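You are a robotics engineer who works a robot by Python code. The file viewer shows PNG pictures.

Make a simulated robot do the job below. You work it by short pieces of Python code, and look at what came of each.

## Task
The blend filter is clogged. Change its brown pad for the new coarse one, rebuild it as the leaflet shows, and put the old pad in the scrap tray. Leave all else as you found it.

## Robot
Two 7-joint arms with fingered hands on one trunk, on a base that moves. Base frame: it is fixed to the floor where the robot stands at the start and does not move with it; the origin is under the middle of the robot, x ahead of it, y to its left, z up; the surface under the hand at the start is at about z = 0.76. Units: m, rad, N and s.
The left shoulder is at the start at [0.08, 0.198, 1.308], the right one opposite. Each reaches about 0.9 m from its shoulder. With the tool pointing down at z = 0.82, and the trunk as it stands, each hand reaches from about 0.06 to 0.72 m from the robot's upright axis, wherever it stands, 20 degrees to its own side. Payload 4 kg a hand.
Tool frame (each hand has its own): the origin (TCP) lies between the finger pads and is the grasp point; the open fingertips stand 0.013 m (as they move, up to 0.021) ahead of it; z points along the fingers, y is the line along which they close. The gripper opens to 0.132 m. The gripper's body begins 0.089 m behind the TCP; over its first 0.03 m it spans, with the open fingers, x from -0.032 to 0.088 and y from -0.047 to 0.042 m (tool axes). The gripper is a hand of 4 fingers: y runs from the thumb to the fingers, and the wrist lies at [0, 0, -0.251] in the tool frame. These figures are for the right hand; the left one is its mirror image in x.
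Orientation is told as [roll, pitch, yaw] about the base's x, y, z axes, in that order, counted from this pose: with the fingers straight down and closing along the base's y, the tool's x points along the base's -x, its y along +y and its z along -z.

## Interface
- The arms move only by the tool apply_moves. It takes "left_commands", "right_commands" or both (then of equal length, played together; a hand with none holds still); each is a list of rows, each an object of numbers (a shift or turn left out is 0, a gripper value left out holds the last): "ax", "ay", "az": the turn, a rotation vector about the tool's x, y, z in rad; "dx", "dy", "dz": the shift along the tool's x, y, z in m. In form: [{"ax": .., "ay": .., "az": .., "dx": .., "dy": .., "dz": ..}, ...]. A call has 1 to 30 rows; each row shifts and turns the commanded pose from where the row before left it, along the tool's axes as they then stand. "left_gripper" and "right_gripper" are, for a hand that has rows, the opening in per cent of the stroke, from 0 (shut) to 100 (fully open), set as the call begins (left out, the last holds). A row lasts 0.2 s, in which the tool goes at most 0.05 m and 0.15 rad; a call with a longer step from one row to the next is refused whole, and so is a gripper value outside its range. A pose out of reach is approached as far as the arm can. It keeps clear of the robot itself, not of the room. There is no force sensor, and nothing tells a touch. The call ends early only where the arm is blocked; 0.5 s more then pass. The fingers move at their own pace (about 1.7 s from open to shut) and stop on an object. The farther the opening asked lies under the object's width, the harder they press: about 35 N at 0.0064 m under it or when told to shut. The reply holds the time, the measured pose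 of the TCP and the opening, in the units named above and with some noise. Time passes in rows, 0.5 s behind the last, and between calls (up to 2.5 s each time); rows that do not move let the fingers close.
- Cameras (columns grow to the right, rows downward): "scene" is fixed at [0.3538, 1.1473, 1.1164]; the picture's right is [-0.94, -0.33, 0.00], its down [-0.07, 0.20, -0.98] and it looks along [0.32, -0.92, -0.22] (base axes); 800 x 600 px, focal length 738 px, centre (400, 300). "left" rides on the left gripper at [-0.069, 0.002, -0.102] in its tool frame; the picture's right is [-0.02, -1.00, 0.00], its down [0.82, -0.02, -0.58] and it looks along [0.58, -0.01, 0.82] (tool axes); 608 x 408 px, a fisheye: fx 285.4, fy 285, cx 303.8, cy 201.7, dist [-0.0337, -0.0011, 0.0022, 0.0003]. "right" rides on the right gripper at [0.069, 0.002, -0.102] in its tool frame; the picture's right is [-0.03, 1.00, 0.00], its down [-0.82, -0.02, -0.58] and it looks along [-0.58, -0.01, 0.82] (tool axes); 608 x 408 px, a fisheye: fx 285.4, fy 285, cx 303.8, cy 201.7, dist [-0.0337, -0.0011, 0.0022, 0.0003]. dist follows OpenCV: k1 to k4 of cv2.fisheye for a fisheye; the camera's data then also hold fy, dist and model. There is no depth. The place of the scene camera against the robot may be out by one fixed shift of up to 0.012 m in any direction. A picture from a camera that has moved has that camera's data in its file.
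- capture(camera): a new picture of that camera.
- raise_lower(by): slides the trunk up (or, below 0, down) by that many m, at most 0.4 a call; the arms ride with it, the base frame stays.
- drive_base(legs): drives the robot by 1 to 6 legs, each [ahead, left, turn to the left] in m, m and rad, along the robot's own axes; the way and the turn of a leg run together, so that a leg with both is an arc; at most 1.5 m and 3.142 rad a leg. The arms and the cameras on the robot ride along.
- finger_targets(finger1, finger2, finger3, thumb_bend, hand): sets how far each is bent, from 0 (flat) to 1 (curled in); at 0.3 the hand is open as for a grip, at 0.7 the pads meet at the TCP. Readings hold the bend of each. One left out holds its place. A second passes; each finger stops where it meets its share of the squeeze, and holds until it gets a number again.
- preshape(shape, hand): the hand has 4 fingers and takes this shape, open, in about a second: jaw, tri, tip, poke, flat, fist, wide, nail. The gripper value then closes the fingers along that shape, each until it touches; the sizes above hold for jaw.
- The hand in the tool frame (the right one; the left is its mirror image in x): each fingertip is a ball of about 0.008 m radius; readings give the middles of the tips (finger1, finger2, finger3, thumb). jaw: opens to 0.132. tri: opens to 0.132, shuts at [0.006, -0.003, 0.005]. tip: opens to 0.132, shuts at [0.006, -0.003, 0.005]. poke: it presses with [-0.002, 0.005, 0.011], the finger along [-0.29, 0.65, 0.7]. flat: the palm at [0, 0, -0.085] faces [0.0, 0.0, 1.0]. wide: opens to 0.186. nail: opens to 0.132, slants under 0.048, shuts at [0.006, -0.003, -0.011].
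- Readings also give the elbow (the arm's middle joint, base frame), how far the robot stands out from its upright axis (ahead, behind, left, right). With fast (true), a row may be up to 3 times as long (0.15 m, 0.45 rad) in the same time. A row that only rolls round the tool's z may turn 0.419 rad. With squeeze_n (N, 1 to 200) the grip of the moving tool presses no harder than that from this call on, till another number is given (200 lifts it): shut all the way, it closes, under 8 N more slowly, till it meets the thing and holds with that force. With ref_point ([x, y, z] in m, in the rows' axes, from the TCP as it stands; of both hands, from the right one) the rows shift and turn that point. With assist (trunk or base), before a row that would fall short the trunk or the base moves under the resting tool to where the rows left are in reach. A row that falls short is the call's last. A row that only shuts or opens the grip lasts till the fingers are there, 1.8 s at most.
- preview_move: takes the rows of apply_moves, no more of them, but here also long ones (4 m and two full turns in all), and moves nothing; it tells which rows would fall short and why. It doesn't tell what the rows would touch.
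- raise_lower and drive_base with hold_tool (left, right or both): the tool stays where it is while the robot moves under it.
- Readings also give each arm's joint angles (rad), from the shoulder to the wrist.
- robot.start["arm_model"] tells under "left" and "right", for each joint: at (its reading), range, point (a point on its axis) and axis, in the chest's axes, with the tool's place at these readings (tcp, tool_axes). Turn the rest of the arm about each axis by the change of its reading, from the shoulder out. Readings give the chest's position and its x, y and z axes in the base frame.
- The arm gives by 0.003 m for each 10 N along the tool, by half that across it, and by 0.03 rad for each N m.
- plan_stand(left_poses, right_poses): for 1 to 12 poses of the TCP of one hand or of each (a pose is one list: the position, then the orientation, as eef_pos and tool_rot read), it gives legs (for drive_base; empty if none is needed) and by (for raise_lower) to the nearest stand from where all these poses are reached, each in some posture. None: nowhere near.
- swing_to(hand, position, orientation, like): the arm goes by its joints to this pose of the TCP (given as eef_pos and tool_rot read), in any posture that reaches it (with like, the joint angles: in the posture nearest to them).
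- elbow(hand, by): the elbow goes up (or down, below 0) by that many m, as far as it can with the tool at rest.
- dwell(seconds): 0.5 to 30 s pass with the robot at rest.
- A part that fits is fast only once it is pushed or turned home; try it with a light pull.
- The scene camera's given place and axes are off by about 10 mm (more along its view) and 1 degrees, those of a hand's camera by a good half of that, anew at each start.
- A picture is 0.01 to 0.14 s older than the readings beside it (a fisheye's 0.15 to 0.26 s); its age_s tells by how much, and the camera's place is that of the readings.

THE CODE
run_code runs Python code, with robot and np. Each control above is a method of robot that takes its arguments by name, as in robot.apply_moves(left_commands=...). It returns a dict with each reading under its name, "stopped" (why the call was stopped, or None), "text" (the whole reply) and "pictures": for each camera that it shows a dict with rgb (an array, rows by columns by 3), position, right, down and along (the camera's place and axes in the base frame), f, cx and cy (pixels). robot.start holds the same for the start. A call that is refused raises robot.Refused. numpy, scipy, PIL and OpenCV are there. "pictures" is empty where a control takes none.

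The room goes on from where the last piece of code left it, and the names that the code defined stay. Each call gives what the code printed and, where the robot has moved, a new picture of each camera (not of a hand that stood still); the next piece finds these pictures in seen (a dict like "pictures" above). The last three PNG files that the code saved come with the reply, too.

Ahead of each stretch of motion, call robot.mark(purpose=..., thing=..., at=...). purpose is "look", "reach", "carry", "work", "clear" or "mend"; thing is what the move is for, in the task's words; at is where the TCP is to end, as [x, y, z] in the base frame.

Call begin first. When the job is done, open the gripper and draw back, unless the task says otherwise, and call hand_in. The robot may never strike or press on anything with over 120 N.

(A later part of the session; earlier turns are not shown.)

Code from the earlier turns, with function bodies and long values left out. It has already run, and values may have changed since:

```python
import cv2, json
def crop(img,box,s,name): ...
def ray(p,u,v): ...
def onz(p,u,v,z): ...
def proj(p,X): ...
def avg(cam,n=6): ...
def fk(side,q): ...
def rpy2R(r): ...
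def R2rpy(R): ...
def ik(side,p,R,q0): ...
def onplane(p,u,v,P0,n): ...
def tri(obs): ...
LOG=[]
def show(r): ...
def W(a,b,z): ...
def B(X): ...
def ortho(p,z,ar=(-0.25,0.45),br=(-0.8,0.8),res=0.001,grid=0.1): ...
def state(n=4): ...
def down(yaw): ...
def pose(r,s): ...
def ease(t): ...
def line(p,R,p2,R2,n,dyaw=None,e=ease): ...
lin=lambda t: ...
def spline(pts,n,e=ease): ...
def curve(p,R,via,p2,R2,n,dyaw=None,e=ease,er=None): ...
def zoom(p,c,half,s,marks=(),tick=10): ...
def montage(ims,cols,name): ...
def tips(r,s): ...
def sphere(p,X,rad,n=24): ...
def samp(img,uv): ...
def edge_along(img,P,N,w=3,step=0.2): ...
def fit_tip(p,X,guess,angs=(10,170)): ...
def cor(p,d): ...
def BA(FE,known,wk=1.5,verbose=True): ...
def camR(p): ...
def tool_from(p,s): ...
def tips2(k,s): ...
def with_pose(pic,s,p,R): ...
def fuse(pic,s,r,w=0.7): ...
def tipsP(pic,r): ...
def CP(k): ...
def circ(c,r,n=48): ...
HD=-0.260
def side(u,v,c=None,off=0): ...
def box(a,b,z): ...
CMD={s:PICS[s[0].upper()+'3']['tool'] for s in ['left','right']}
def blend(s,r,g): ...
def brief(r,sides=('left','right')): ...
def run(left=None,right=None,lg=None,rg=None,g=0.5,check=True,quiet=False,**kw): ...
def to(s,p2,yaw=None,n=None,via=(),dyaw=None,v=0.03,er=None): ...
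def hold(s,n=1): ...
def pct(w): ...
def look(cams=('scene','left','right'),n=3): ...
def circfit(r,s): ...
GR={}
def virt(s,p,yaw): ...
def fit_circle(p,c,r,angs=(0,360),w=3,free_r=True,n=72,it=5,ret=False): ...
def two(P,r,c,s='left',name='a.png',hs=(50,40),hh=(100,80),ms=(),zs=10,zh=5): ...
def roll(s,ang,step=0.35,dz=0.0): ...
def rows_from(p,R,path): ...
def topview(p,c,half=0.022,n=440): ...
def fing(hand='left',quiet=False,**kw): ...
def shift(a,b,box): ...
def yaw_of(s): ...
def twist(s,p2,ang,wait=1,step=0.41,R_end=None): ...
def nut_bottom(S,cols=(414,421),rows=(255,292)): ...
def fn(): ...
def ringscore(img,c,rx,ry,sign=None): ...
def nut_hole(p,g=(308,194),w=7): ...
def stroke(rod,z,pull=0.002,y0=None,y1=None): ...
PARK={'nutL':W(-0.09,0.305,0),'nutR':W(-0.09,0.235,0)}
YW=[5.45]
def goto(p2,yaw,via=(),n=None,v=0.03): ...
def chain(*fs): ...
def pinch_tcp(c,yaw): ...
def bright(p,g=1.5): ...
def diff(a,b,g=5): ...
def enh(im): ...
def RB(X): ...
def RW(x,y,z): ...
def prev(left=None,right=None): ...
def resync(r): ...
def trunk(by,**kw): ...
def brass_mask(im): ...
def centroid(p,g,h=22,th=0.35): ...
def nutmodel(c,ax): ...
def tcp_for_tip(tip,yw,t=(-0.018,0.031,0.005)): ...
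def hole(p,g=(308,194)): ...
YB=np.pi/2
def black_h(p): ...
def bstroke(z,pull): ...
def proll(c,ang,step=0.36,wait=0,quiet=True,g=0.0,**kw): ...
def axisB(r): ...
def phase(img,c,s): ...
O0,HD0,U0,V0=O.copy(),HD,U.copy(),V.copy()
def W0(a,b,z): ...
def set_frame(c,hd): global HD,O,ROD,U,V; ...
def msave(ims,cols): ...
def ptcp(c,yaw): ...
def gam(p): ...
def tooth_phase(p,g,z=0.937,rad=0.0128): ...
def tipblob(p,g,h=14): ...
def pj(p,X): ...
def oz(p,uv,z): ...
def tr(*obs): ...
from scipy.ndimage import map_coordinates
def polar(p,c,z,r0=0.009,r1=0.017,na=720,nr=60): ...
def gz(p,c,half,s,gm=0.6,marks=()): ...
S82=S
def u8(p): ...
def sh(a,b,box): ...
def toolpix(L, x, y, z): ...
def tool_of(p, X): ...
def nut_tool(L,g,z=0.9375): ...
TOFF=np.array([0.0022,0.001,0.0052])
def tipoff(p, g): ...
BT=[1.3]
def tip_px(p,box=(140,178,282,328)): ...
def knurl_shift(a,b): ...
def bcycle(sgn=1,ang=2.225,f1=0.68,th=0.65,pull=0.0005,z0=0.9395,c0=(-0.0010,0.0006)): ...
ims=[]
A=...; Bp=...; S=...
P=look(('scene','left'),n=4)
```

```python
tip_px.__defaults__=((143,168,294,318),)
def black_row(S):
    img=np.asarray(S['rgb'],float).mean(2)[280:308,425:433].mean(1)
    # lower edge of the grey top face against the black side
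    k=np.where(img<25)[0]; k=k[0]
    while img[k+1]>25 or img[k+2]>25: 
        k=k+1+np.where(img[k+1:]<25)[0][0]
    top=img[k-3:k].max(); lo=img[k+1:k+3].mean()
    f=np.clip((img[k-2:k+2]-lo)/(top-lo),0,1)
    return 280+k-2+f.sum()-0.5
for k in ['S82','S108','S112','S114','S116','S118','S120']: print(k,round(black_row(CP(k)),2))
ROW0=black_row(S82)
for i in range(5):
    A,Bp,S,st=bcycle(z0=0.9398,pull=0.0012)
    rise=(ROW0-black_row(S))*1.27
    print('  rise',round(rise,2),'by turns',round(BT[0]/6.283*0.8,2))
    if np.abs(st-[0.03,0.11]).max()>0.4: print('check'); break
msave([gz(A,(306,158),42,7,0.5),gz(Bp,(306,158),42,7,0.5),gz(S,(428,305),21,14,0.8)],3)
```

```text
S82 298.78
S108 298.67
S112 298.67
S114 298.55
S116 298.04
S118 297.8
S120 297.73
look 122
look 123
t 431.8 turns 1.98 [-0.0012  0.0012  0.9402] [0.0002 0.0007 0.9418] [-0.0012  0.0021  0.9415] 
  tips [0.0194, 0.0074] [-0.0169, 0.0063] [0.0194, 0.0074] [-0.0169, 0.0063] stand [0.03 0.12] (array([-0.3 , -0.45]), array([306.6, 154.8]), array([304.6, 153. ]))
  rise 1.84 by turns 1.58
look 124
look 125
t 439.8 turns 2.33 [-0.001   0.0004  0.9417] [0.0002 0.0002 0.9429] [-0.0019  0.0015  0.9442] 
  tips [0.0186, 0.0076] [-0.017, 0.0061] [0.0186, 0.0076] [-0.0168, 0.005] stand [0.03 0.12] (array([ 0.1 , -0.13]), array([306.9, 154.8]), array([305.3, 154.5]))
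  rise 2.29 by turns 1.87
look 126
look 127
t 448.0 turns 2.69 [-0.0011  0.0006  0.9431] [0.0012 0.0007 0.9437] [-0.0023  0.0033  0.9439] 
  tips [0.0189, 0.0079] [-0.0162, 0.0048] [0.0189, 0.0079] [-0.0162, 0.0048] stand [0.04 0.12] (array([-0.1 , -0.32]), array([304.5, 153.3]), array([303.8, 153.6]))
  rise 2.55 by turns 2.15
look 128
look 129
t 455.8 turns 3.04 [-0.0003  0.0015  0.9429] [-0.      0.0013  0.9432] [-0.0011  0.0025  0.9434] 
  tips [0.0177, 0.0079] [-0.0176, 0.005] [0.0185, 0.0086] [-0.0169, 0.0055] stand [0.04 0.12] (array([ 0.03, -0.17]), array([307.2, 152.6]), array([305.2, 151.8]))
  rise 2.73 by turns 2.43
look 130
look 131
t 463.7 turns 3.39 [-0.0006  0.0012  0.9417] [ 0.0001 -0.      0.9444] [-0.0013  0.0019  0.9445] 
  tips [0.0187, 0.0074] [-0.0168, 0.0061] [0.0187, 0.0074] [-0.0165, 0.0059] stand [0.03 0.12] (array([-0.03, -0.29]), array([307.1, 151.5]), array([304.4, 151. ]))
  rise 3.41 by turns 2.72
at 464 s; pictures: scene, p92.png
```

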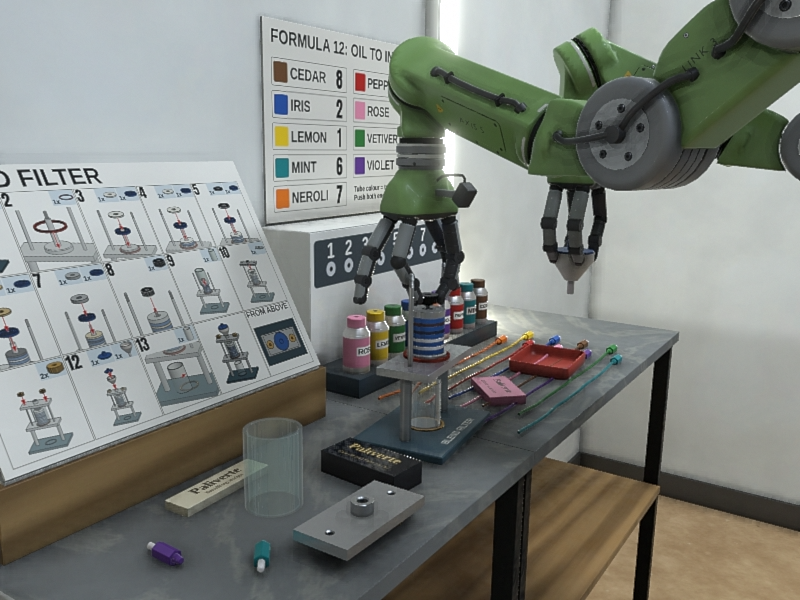

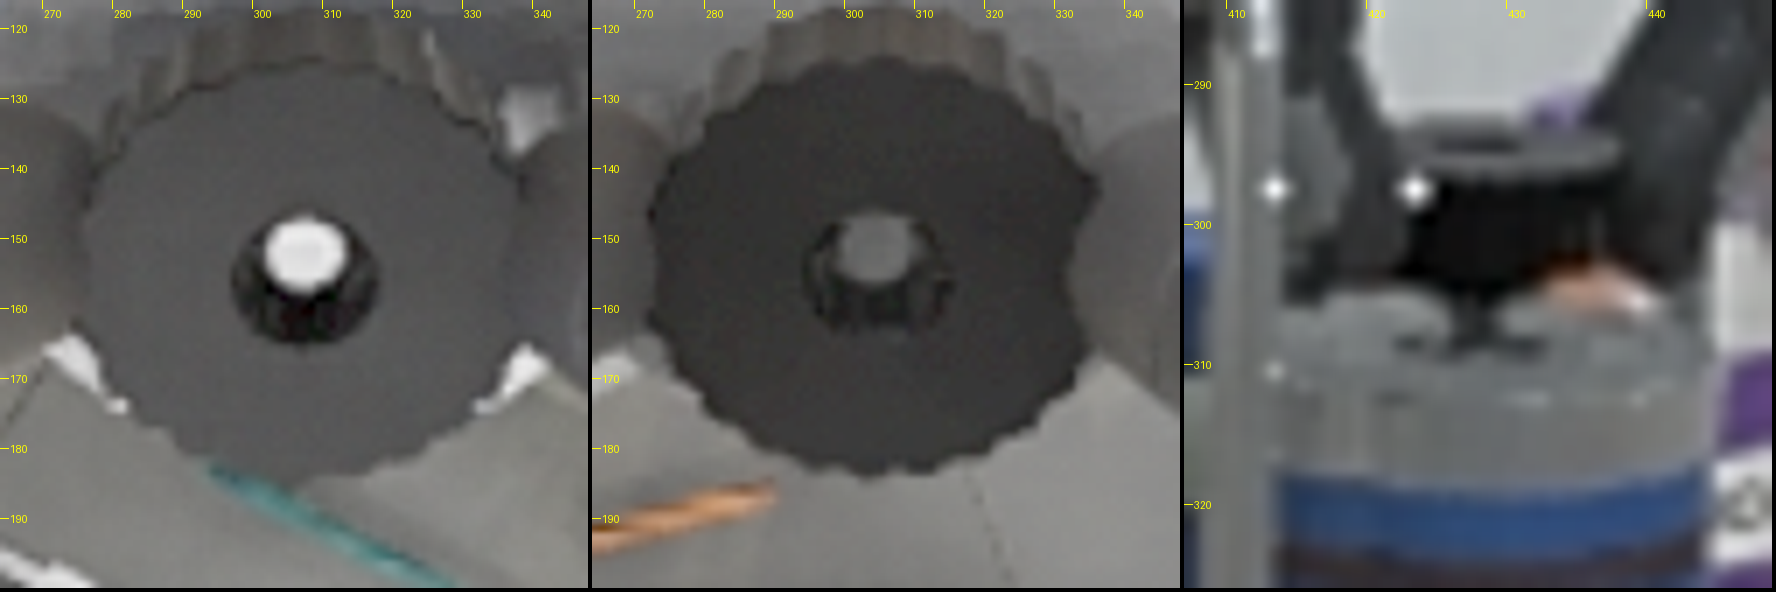

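```python
def black_row(S):
    img=np.asarray(S['rgb'],float).mean(2)[276:308,425:433].mean(1)
    ks=[k for k in range(3,len(img)-3) if img[k]<25 and img[k+1]<25 and img[k+2]<25 and img[k+3]<25]
    k=ks[0]
    top=img[k-3:k].max(); lo=img[k+1:k+3].mean()
    f=np.clip((img[k-2:k+2]-lo)/(top-lo),0,1)
    return 276+k-2+f.sum()-0.5
print(black_row(S82),black_row(S))
for i in range(7):
    A,Bp,S,st=bcycle(z0=0.9395+BT[0]/6.283*0.0002,pull=0.003)
    rise=(ROW0-black_row(S))*1.27
    print('  rise',round(rise,2),'by turns',round(BT[0]/6.283,2))
    if np.abs(st-[0.03,0.11]).max()>0.4: print('check'); break
    if abs(rise-BT[0]/6.283)>1.0: print('free?'); break
msave([gz(A,(306,158),42,7,0.5),gz(Bp,(306,158),42,7,0.5),gz(S,(428,305),21,14,0.8)],3)
```

```text
298.7801367911086 296.0950173812283
look 132
look 133
t 471.7 turns 3.75 [-0.0011  0.0007  0.9431] [-0.0003 -0.0005  0.9438] [-0.0005  0.0028  0.946 ] 
  tips [0.0189, 0.0076] [-0.0168, 0.0051] [0.0189, 0.0076] [-0.0168, 0.0051] stand [0.03 0.13] (array([ 0.11, -0.21]), array([305.9, 150.4]), array([305.5, 149.3]))
  rise 3.75 by turns 3.75
look 134
look 135
t 479.7 turns 4.1 [-0.0018  0.0014  0.9441] [-0.001   0.0001  0.9462] [-0.0006  0.0007  0.9459] 
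  tips [0.0188, 0.008] [-0.0177, 0.0053] [0.0194, 0.0082] [-0.0164, 0.0044] stand [0.03 0.13] (array([-0.06,  0.5 ]), array([306.4, 152. ]), array([304.1, 150. ]))
  rise 3.85 by turns 4.1
look 136
look 137
t 487.5 turns 4.46 [-0.0017  0.0007  0.9442] [ 0.0003 -0.0001  0.9449] [-0.0013  0.0016  0.9478] 
  tips [0.0187, 0.008] [-0.0169, 0.0055] [0.021, 0.0093] [-0.015, 0.004] stand [0.04 0.12] (array([-0.43,  0.06]), array([306.6, 151.4]), array([303.6, 158.1]))
  rise 8.93 by turns 4.46
free?
at 488 s; pictures: scene, left, p93.png
```

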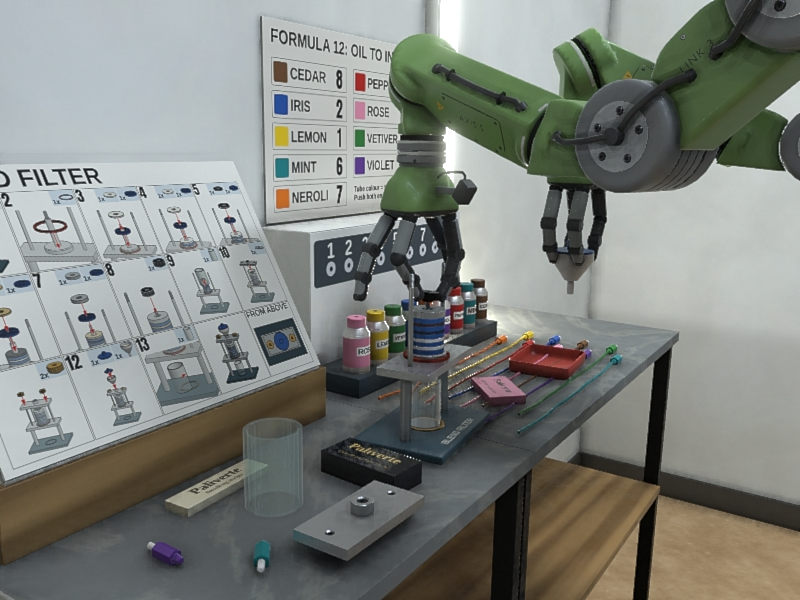

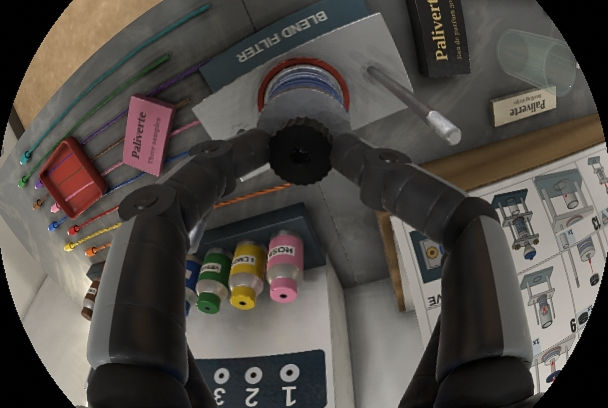

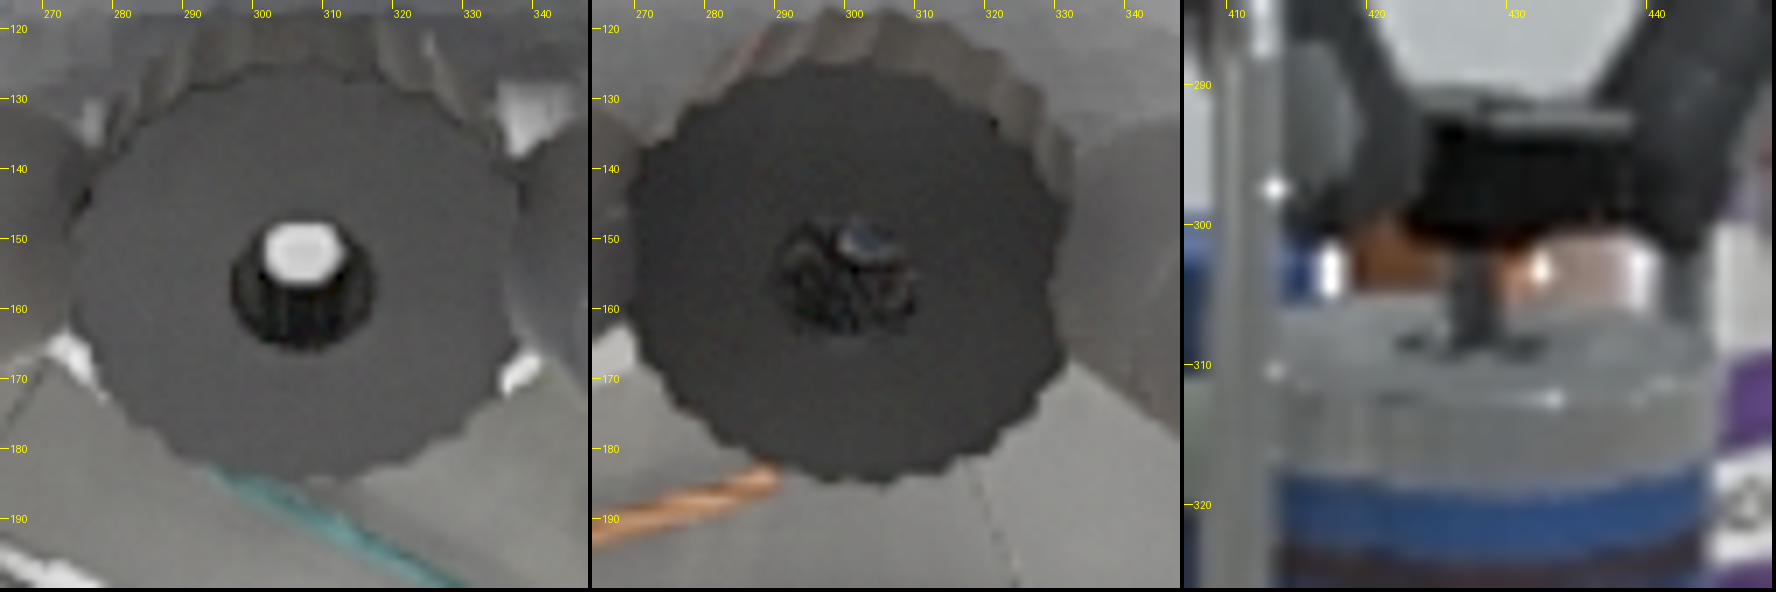

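```python
AXW=W(-0.0010,0.0004,0.9420)
robot.mark(purpose="reach", thing="black nut", at=[float(v) for v in AXW])
c=W(-0.0010,0.0006,0.9432)
r=proll(c,-0.25,step=0.13)        # lower it back on to the thread's start
fing(finger1=0.60,thumb_bend=0.60,quiet=True)
r=run(left=goto(AXW+np.array([0,0,0.001]),YB+0.05,n=7),g=0.0)
r=run(left=chain(lambda:goto(AXW,YB+0.05,n=1),lambda:hold('left',4)),lg=pct(0.024),squeeze_n=25)
P=look(('scene','left'),n=3);L=P['L'];S=P['S']
print('rise',(ROW0-black_row(S))*1.27,sh(CP('S82'),S,(375,345,470,385)))
X,res=nut_tool(L,(306,196),0.9415);print(X+TOFF,res[1:],pj(L,res[0]))
msave([gz(L,(306,190),60,7,0.5),gz(S,(428,300),35,12,0.8)],2)
```

```text
t 491.1 stopped None
left B [-0.0012  0.0001  0.9446] err [-0.0002 -0.0003  0.0016] tilt [0.001 0.005] yaw 1.61 roterr [-0.005  0.001 -0.01 ] w 0.0347 j [-0.298, 0.047, 0.651, 1.194, 2.224, 2.417, -0.485]
   tips [[-0.0181, 0.0247, 0.0064], [0.0187, 0.0751, 0.0045], [0.0174, -0.0743, 0.0057], [-0.0172, -0.0247, 0.0048]] [0.6, 0.29, 0.3, 0.59]
t 492.6 stopped None
left B [-0.001   0.0007  0.9409] err [ 0.      0.0003 -0.0011] tilt [0.    0.005] yaw 1.616 roterr [-0.005  0.    -0.005] w 0.0304 j [-0.298, 0.049, 0.644, 1.196, 2.229, 2.41, -0.476]
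   tips [[-0.0182, 0.0198, 0.0061], [0.0178, 0.0303, 0.0054], [0.0176, -0.0287, 0.0049], [-0.0185, -0.0197, 0.0055]] [0.63, 0.57, 0.58, 0.62]
look 138
rise 3.894786463561398 [0.01 0.12]
[-0.00114651 -0.00032286 -0.00088176] (np.float64(0.012993767188916419), 0.3692186040829542) [308.24593118 197.3256785 ]
at 493 s; pictures: scene, left, p94.png
```

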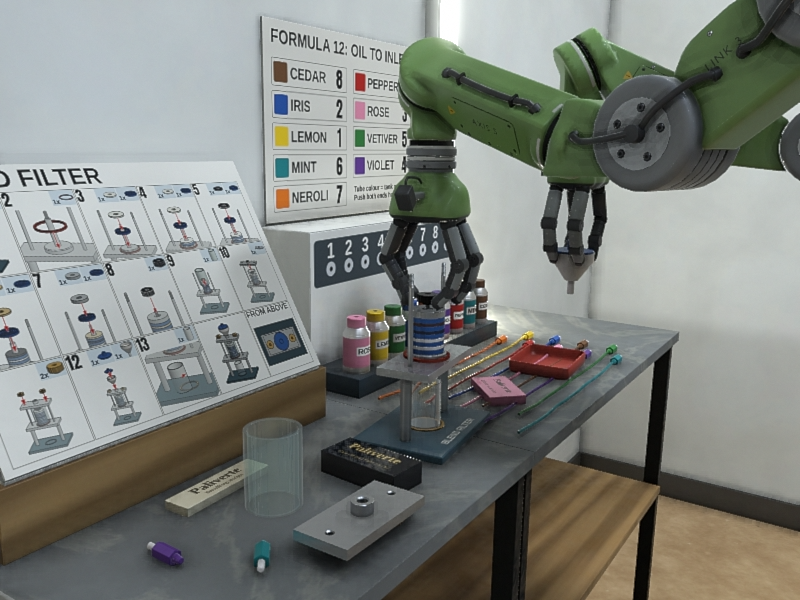

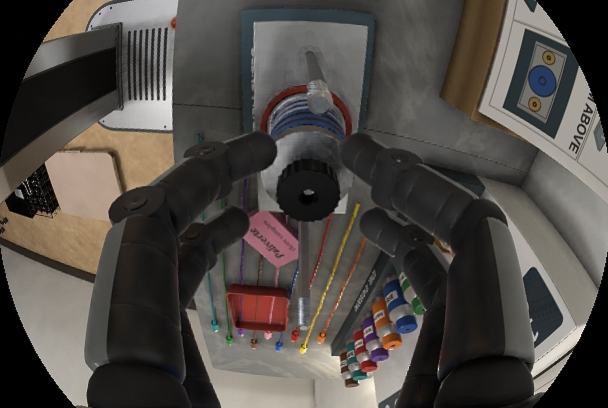

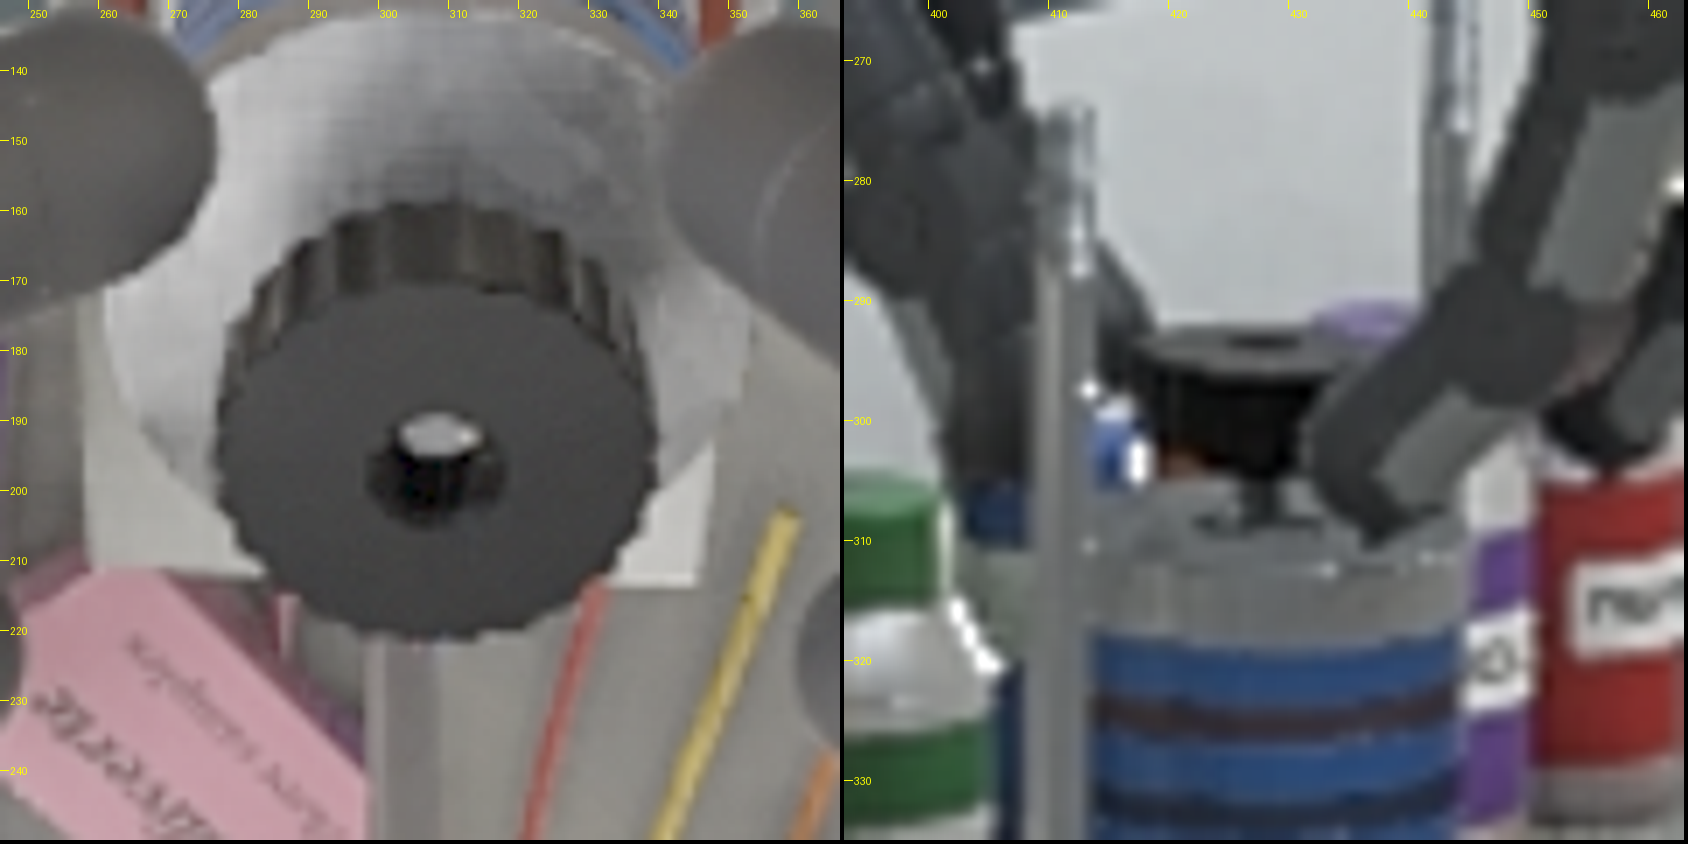

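```python
AXW=W(-0.0006,0.0010,0.9412)
robot.mark(purpose="carry", thing="black nut", at=[float(v) for v in AXW+[0,0,0.02]])
r=run(left=chain(lambda:goto(AXW,YB+0.05,n=1),lambda:hold('left',4)),lg=0,g=0.0)
r=run(left=chain(lambda:goto(AXW+np.array([0,0,0.002]),YB+0.55,n=4),lambda:goto(AXW+np.array([0,0,0.018]),YB+0.55,n=4)),g=0.0)
P=look(('scene','left'),n=3);L=P['L'];S=P['S']
msave([gz(L,(306,190),60,7,0.5),gz(S,(428,290),35,12,0.8)],2)
```

```text
t 494.1 stopped None
left B [-0.0013 -0.0002  0.9427] err [-0.0007 -0.0012  0.0015] tilt [0.    0.005] yaw 1.616 roterr [-0.005  0.    -0.005] w 0.0 j [-0.297, 0.049, 0.646, 1.194, 2.229, 2.41, -0.478]
   tips [[-0.0182, 0.0068, 0.0056], [0.0182, 0.0084, 0.0065], [0.018, -0.0087, 0.0067], [-0.0194, -0.0073, 0.0063]] [0.7, 0.7, 0.7, 0.7]
t 496.2 stopped None
left B [-0.0003  0.0023  0.9611] err [0.0003 0.0013 0.0019] tilt [0.006 0.001] yaw 2.113 roterr [-0.003  0.005 -0.008] w 0.0 j [-0.293, 0.07, 0.637, 1.234, 2.14, 2.527, -0.07]
   tips [[-0.0173, 0.0054, 0.0047], [0.0176, 0.0045, 0.0035], [0.0177, -0.0043, 0.0039], [-0.0191, -0.0036, 0.005]] [0.71, 0.71, 0.71, 0.7]
look 139
at 496 s; pictures: scene, left, p95.png
```

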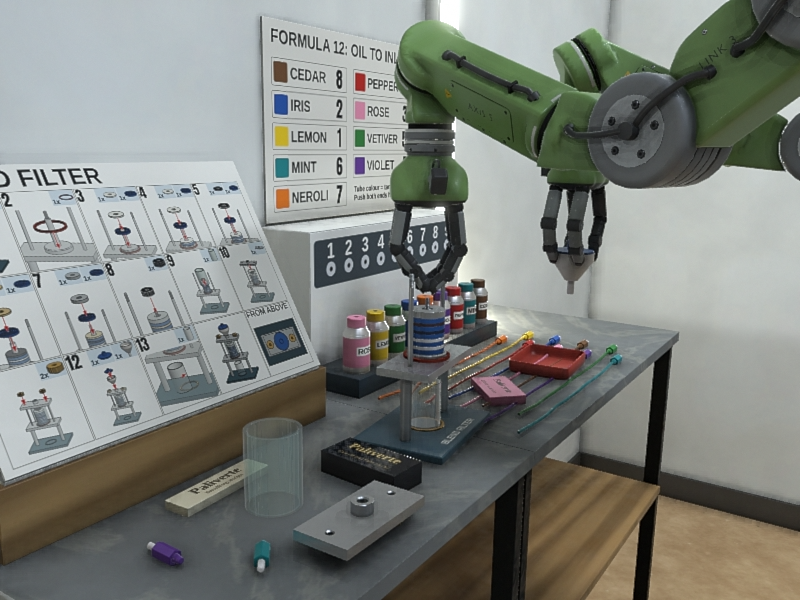

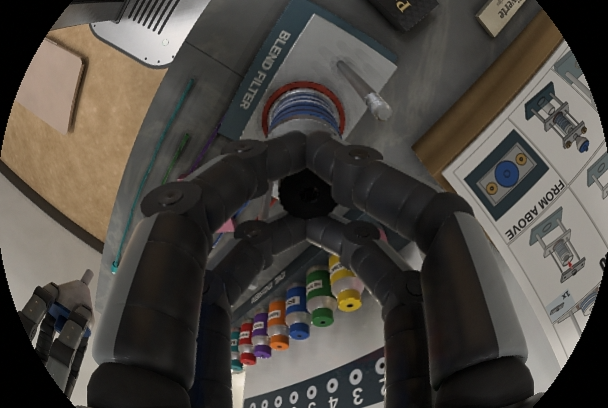

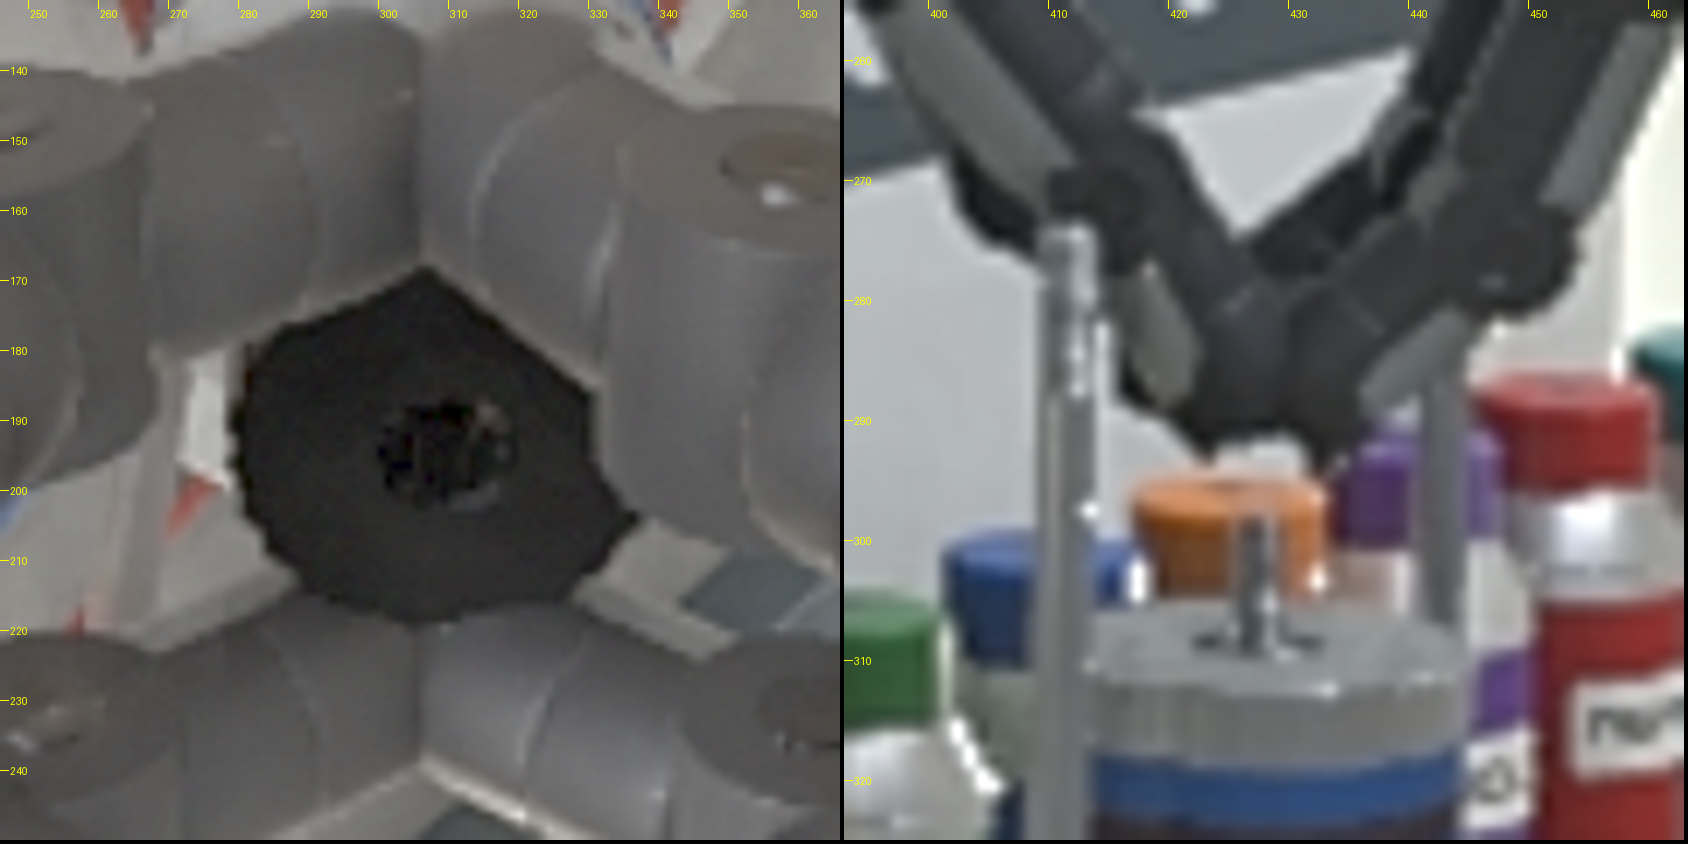

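```python
PARK['black']=W0(-0.05,0.44,0)
YK=YB+(HD0-HD)
pk=PARK['black']
robot.mark(purpose="carry", thing="black nut", at=[float(pk[0]),float(pk[1]),0.777])
path=goto(pk+np.array([0,0,0.79]),YK,via=[W(0,0.004,1.005),W0(-0.03,0.2,0.99),W0(-0.05,0.42,0.87)])
print(len(path))
r=run(left=path+hold('left',1) if False else path)
P=look(('scene','left'),n=3);L=P['L'];S=P['S']
msave([gz(L,(306,190),90,4,0.5),gz(S,pj(S,pk+np.array([0,0,0.78])),60,6,0.8)],2)
```

```text
20
t 501.3 stopped None
left B [-0.0045  0.4355  0.7914] err [0.0028 0.0004 0.0014] tilt [-0.003  0.005] yaw 1.446 roterr [-0.006 -0.002 -0.007] w 0.0 j [0.67, 0.354, 0.312, 0.716, 2.649, 1.653, -1.196]
   tips [[-0.0173, 0.0054, 0.0047], [0.018, 0.0037, 0.0037], [0.0177, -0.0043, 0.0039], [-0.0191, -0.0036, 0.005]] [0.71, 0.72, 0.72, 0.7]
look 140
at 501 s; pictures: scene, left, p96.png
```

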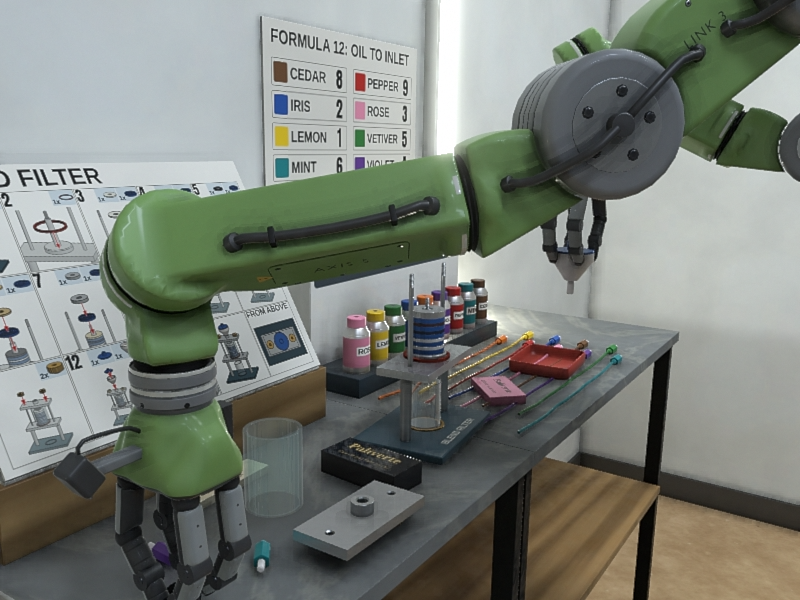

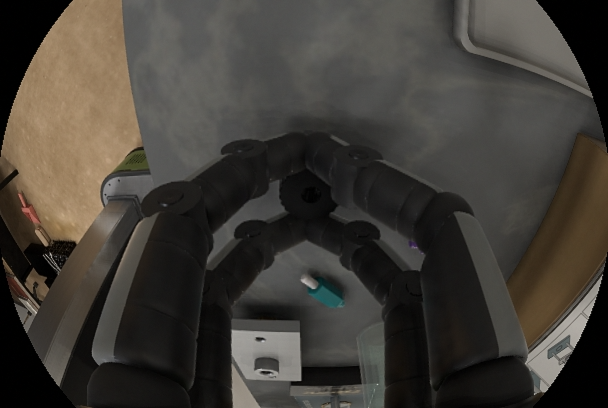

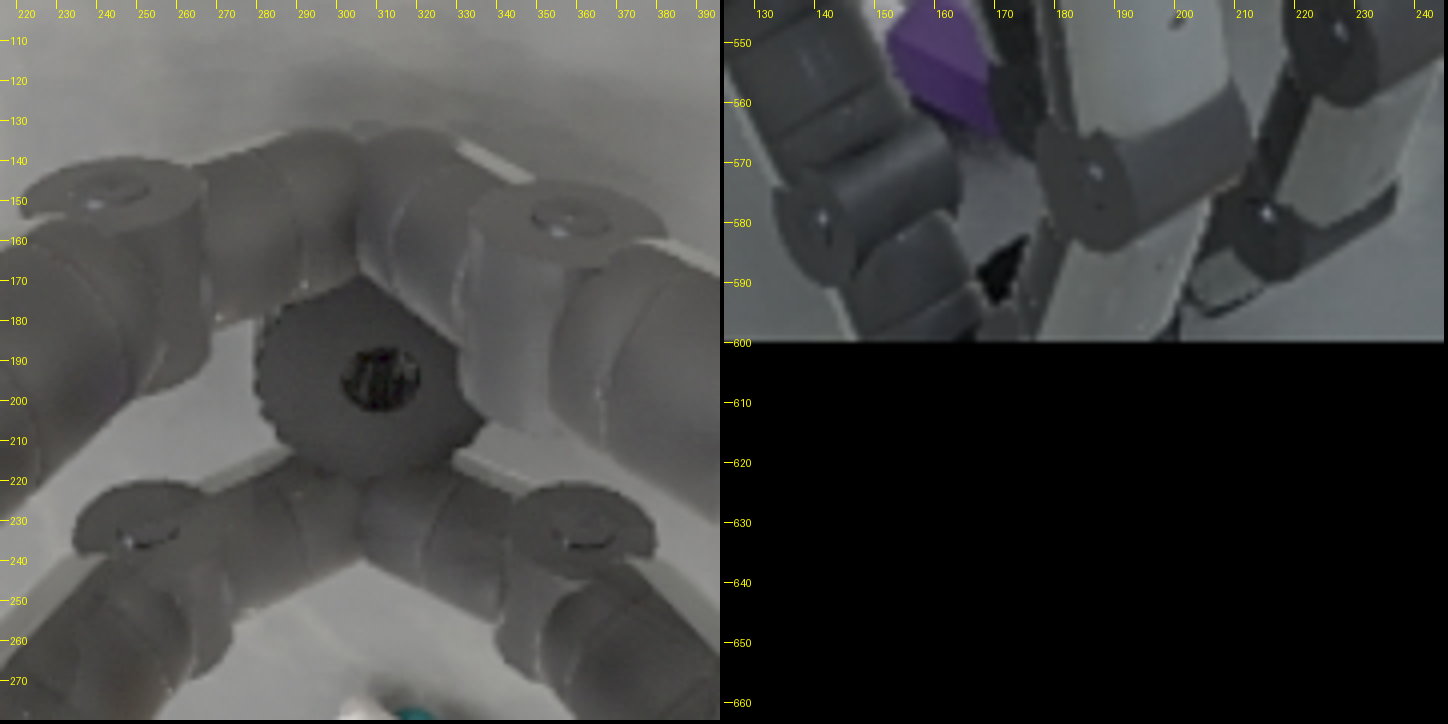

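```python
r=run(left=chain(lambda:goto(pk+np.array([0,0,0.7757]),YK,n=4),lambda:hold('left',1)),g=0.0)
GR['black_park']=(np.array(r['left_eef_pos']),YK)
robot.mark(purpose="clear", thing="black nut", at=[float(pk[0]),float(pk[1]),0.83])
r=fing(finger1=0.60,finger3=0.60,finger2=0.715,thumb_bend=0.715)
La=look(('left',),n=2)['L']
r=fing(finger2=0.60,thumb_bend=0.60)
Lb=look(('left',),n=2)['L']
msave([gz(La,(306,190),70,5,0.5),gz(Lb,(306,190),70,5,0.5)],2)
```

```text
t 502.5 stopped None
left B [-0.0046  0.4337  0.7753] err [ 0.0026 -0.0014 -0.0004] tilt [-0.002  0.005] yaw 1.446 roterr [-0.005 -0.001 -0.007] w 0.0 j [0.67, 0.391, 0.26, 0.677, 2.679, 1.583, -1.168]
   tips [[-0.0173, 0.0054, 0.0047], [0.018, 0.0037, 0.0037], [0.0177, -0.0043, 0.0039], [-0.0191, -0.0036, 0.005]] [0.71, 0.72, 0.72, 0.7]
t 503.8 stopped None
left B [-0.0044  0.4339  0.7756] err [ 0.0028 -0.0012 -0.0001] tilt [-0.003  0.005] yaw 1.446 roterr [-0.006 -0.002 -0.007] w 0.0155 j [0.67, 0.391, 0.262, 0.677, 2.677, 1.583, -1.168]
   tips [[-0.0173, 0.0238, 0.0046], [0.0182, 0.0063, 0.0037], [0.0178, -0.0248, 0.0049], [-0.0178, -0.0056, 0.0037]] [0.6, 0.71, 0.6, 0.7]
look 141
t 505.3 stopped None
left B [-0.0044  0.4339  0.7756] err [ 0.0028 -0.0012 -0.0001] tilt [-0.003  0.005] yaw 1.446 roterr [-0.006 -0.002 -0.007] w 0.0345 j [0.67, 0.391, 0.262, 0.677, 2.677, 1.583, -1.168]
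   tips [[-0.0183, 0.0253, 0.005], [0.0176, 0.0237, 0.0043], [0.0178, -0.0248, 0.0049], [-0.0186, -0.0247, 0.0048]] [0.6, 0.6, 0.6, 0.59]
look 142
at 505 s; pictures: scene, left, p97.png
```

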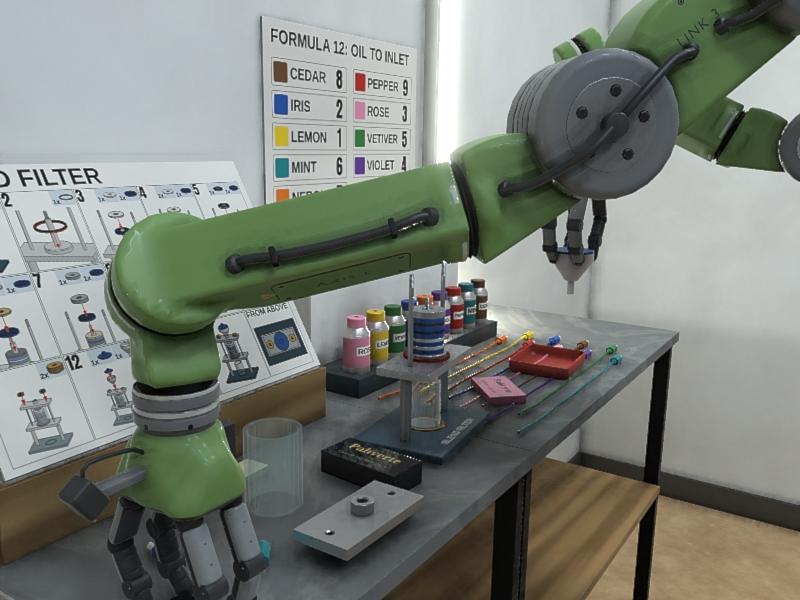

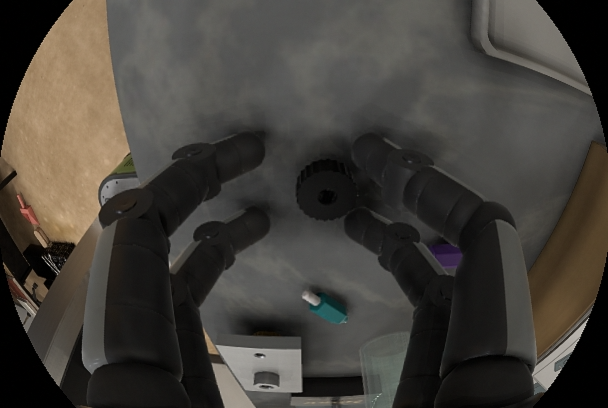

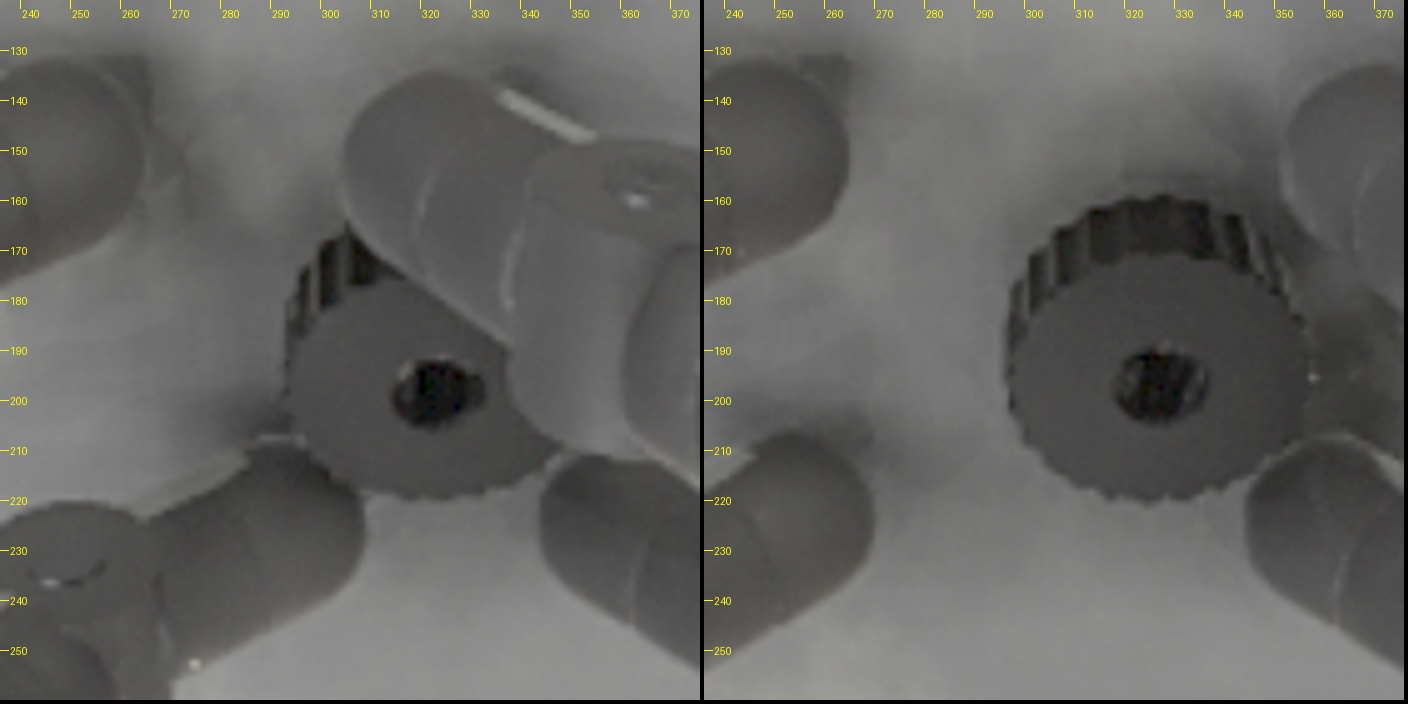

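```python
res=fit_circle(Lb,oz(Lb,(327.5,197),0.7745),0.0129,angs=(0,360),w=3); print(B(res[0]),res[1:])
PARK['black']=np.array([res[0][0],res[0][1],0.0]); GR['black_pix']=(327.5,197)
AXS=W(-0.0010,0.0004,0)
robot.mark(purpose="reach", thing="grey disc and blue spacer", at=[float(AXS[0]),float(AXS[1]),0.918])
p0=CMD['left'][0]
r=run(left=goto(p0+np.array([0,0,0.03]),YK,n=2),quiet=True,g=0.0)
r=run(left=chain(lambda:goto(AXS+np.array([0,0,0.945]),YB,via=[p0+np.array([0,0,0.10]),W0(-0.03,0.2,0.99),W(0,0.006,1.01)]),lambda:hold('left',1)),lg=pct(0.043),squeeze_n=12)
P=look(('scene','left'),n=3);L=P['L'];S=P['S']
res=fit_circle(L,W(-0.0005,0,0.922),0.0222,angs=(0,360),w=4); print(B(res[0]),res[1:],tool_of(L,res[0])+TOFF)
print(r['right_grip_width'])
msave([gz(L,(306,180),80,5,0.7,marks=[pj(L,res[0])]),gz(S,(428,305),50,8,0.8)],2)
```

```text
[0.00318984 0.43304422 0.7745    ] (np.float64(0.012594913794114697), 0.45567757199983067)
t 511.4 stopped None
left B [-0.0033 -0.0007  0.9426] err [-0.0023 -0.0011 -0.0024] tilt [-0.004 -0.002] yaw 1.568 roterr [ 0.001 -0.004 -0.003] w 0.0437 j [-0.305, 0.059, 0.62, 1.227, 2.196, 2.445, -0.543]
   tips [[-0.0183, 0.0285, 0.004], [0.0183, 0.0284, 0.0048], [0.0176, -0.0289, 0.0055], [-0.019, -0.0297, 0.0055]] [0.57, 0.57, 0.57, 0.56]
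look 143
[-0.00219386  0.00121672  0.922     ] (np.float64(0.022004240596158162), 0.22527506617593507) [-0.00214066 -0.00042015  0.01994322]
0.0317
at 511 s; pictures: scene, left, p98.png
```

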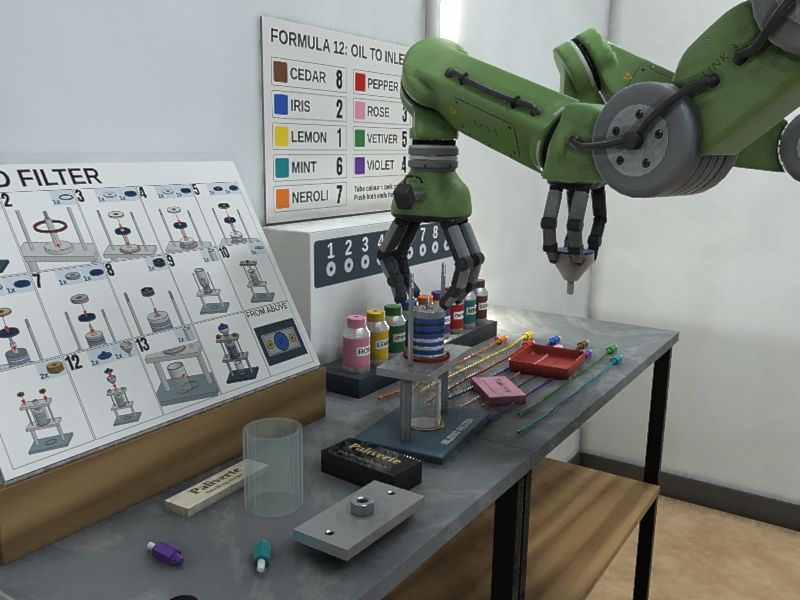

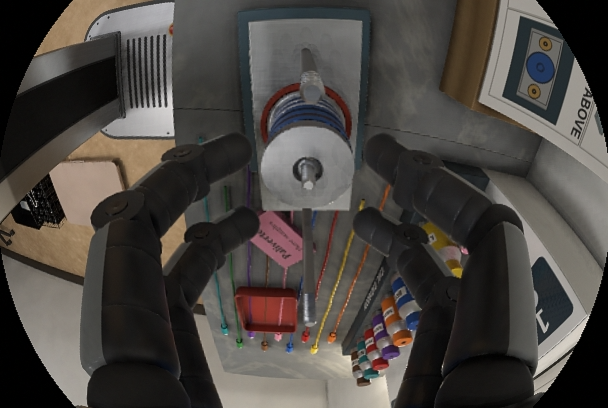

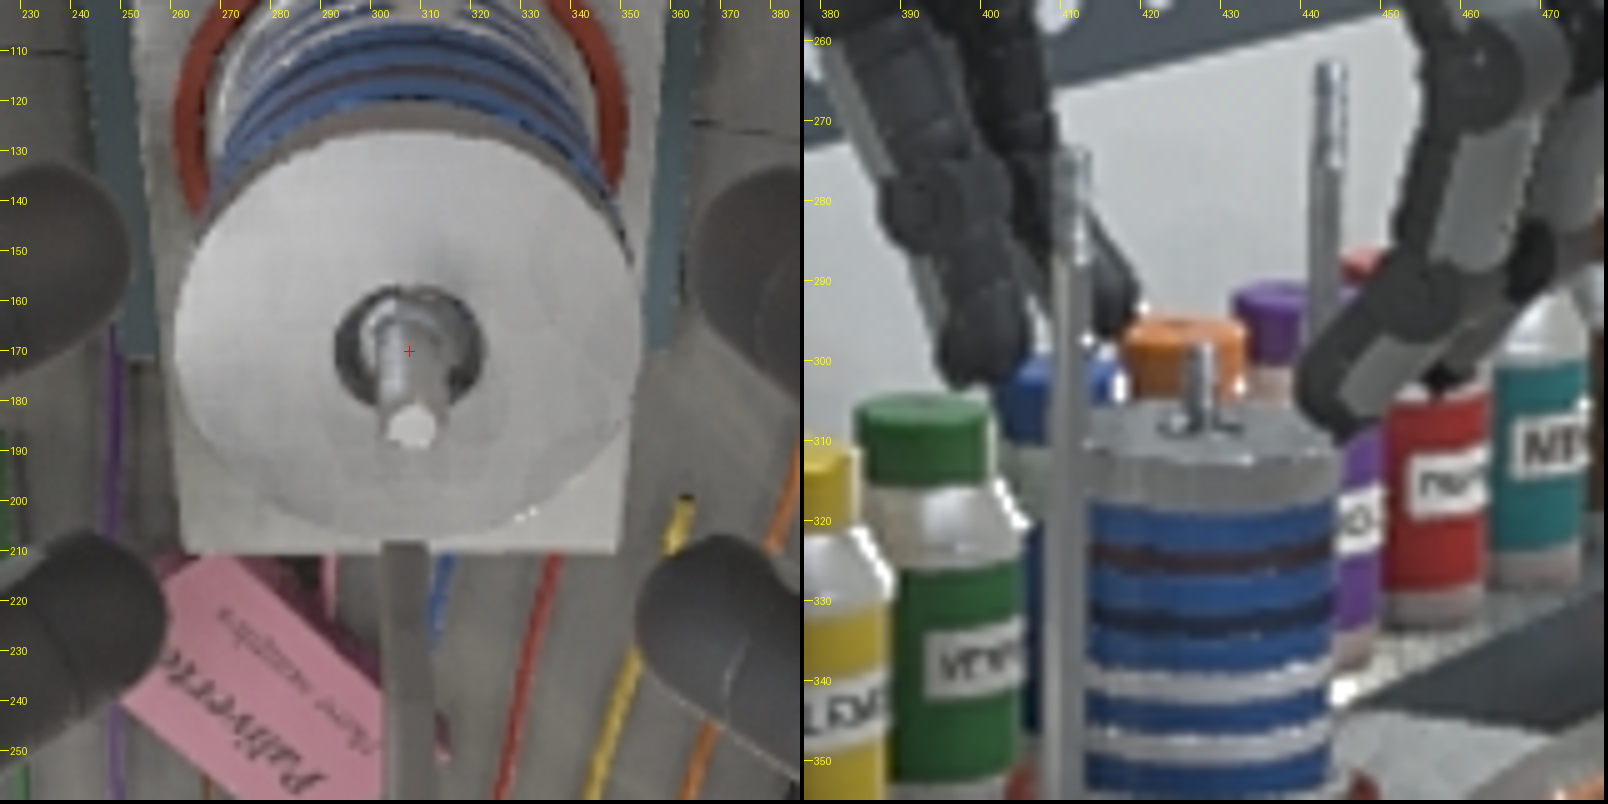

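```python
print([(r['t'],r['right_grip_width']) for r in LOG[120::6]])
print(LOG[-1]['right_fingertips'],LOG[-1]['right_eef_pos'])
Rr=look(('right',),n=3)['R']
msave([gz(CP('R81'),(300,190),110,3,0.7),gz(Rr,(300,190),110,3,0.7),gz(CP('S81'),(575,255),55,6,1),gz(S,(575,255),55,6,1)],2)
```

```text
[(333.8, 0.0355), (343.8, 0.0359), (352.2, 0.0364), (364.7, 0.0355), (374.8, 0.0358), (384.9, 0.0358), (395.7, 0.0365), (408.5, 0.0326), (419.7, 0.0326), (432.9, 0.0326), (444.4, 0.0326), (456.7, 0.0326), (468.1, 0.033), (480.6, 0.0323), (491.1, 0.0327), (503.8, 0.0326)]
[[0.0186, 0.0248, 0.0048], [-0.0173, 0.0249, 0.0051], [-0.0179, -0.0241, 0.0051], [0.019, -0.0232, 0.005]] [0.457, 0.0893, 0.9761]
look 144
at 511 s; pictures: p99.png
```

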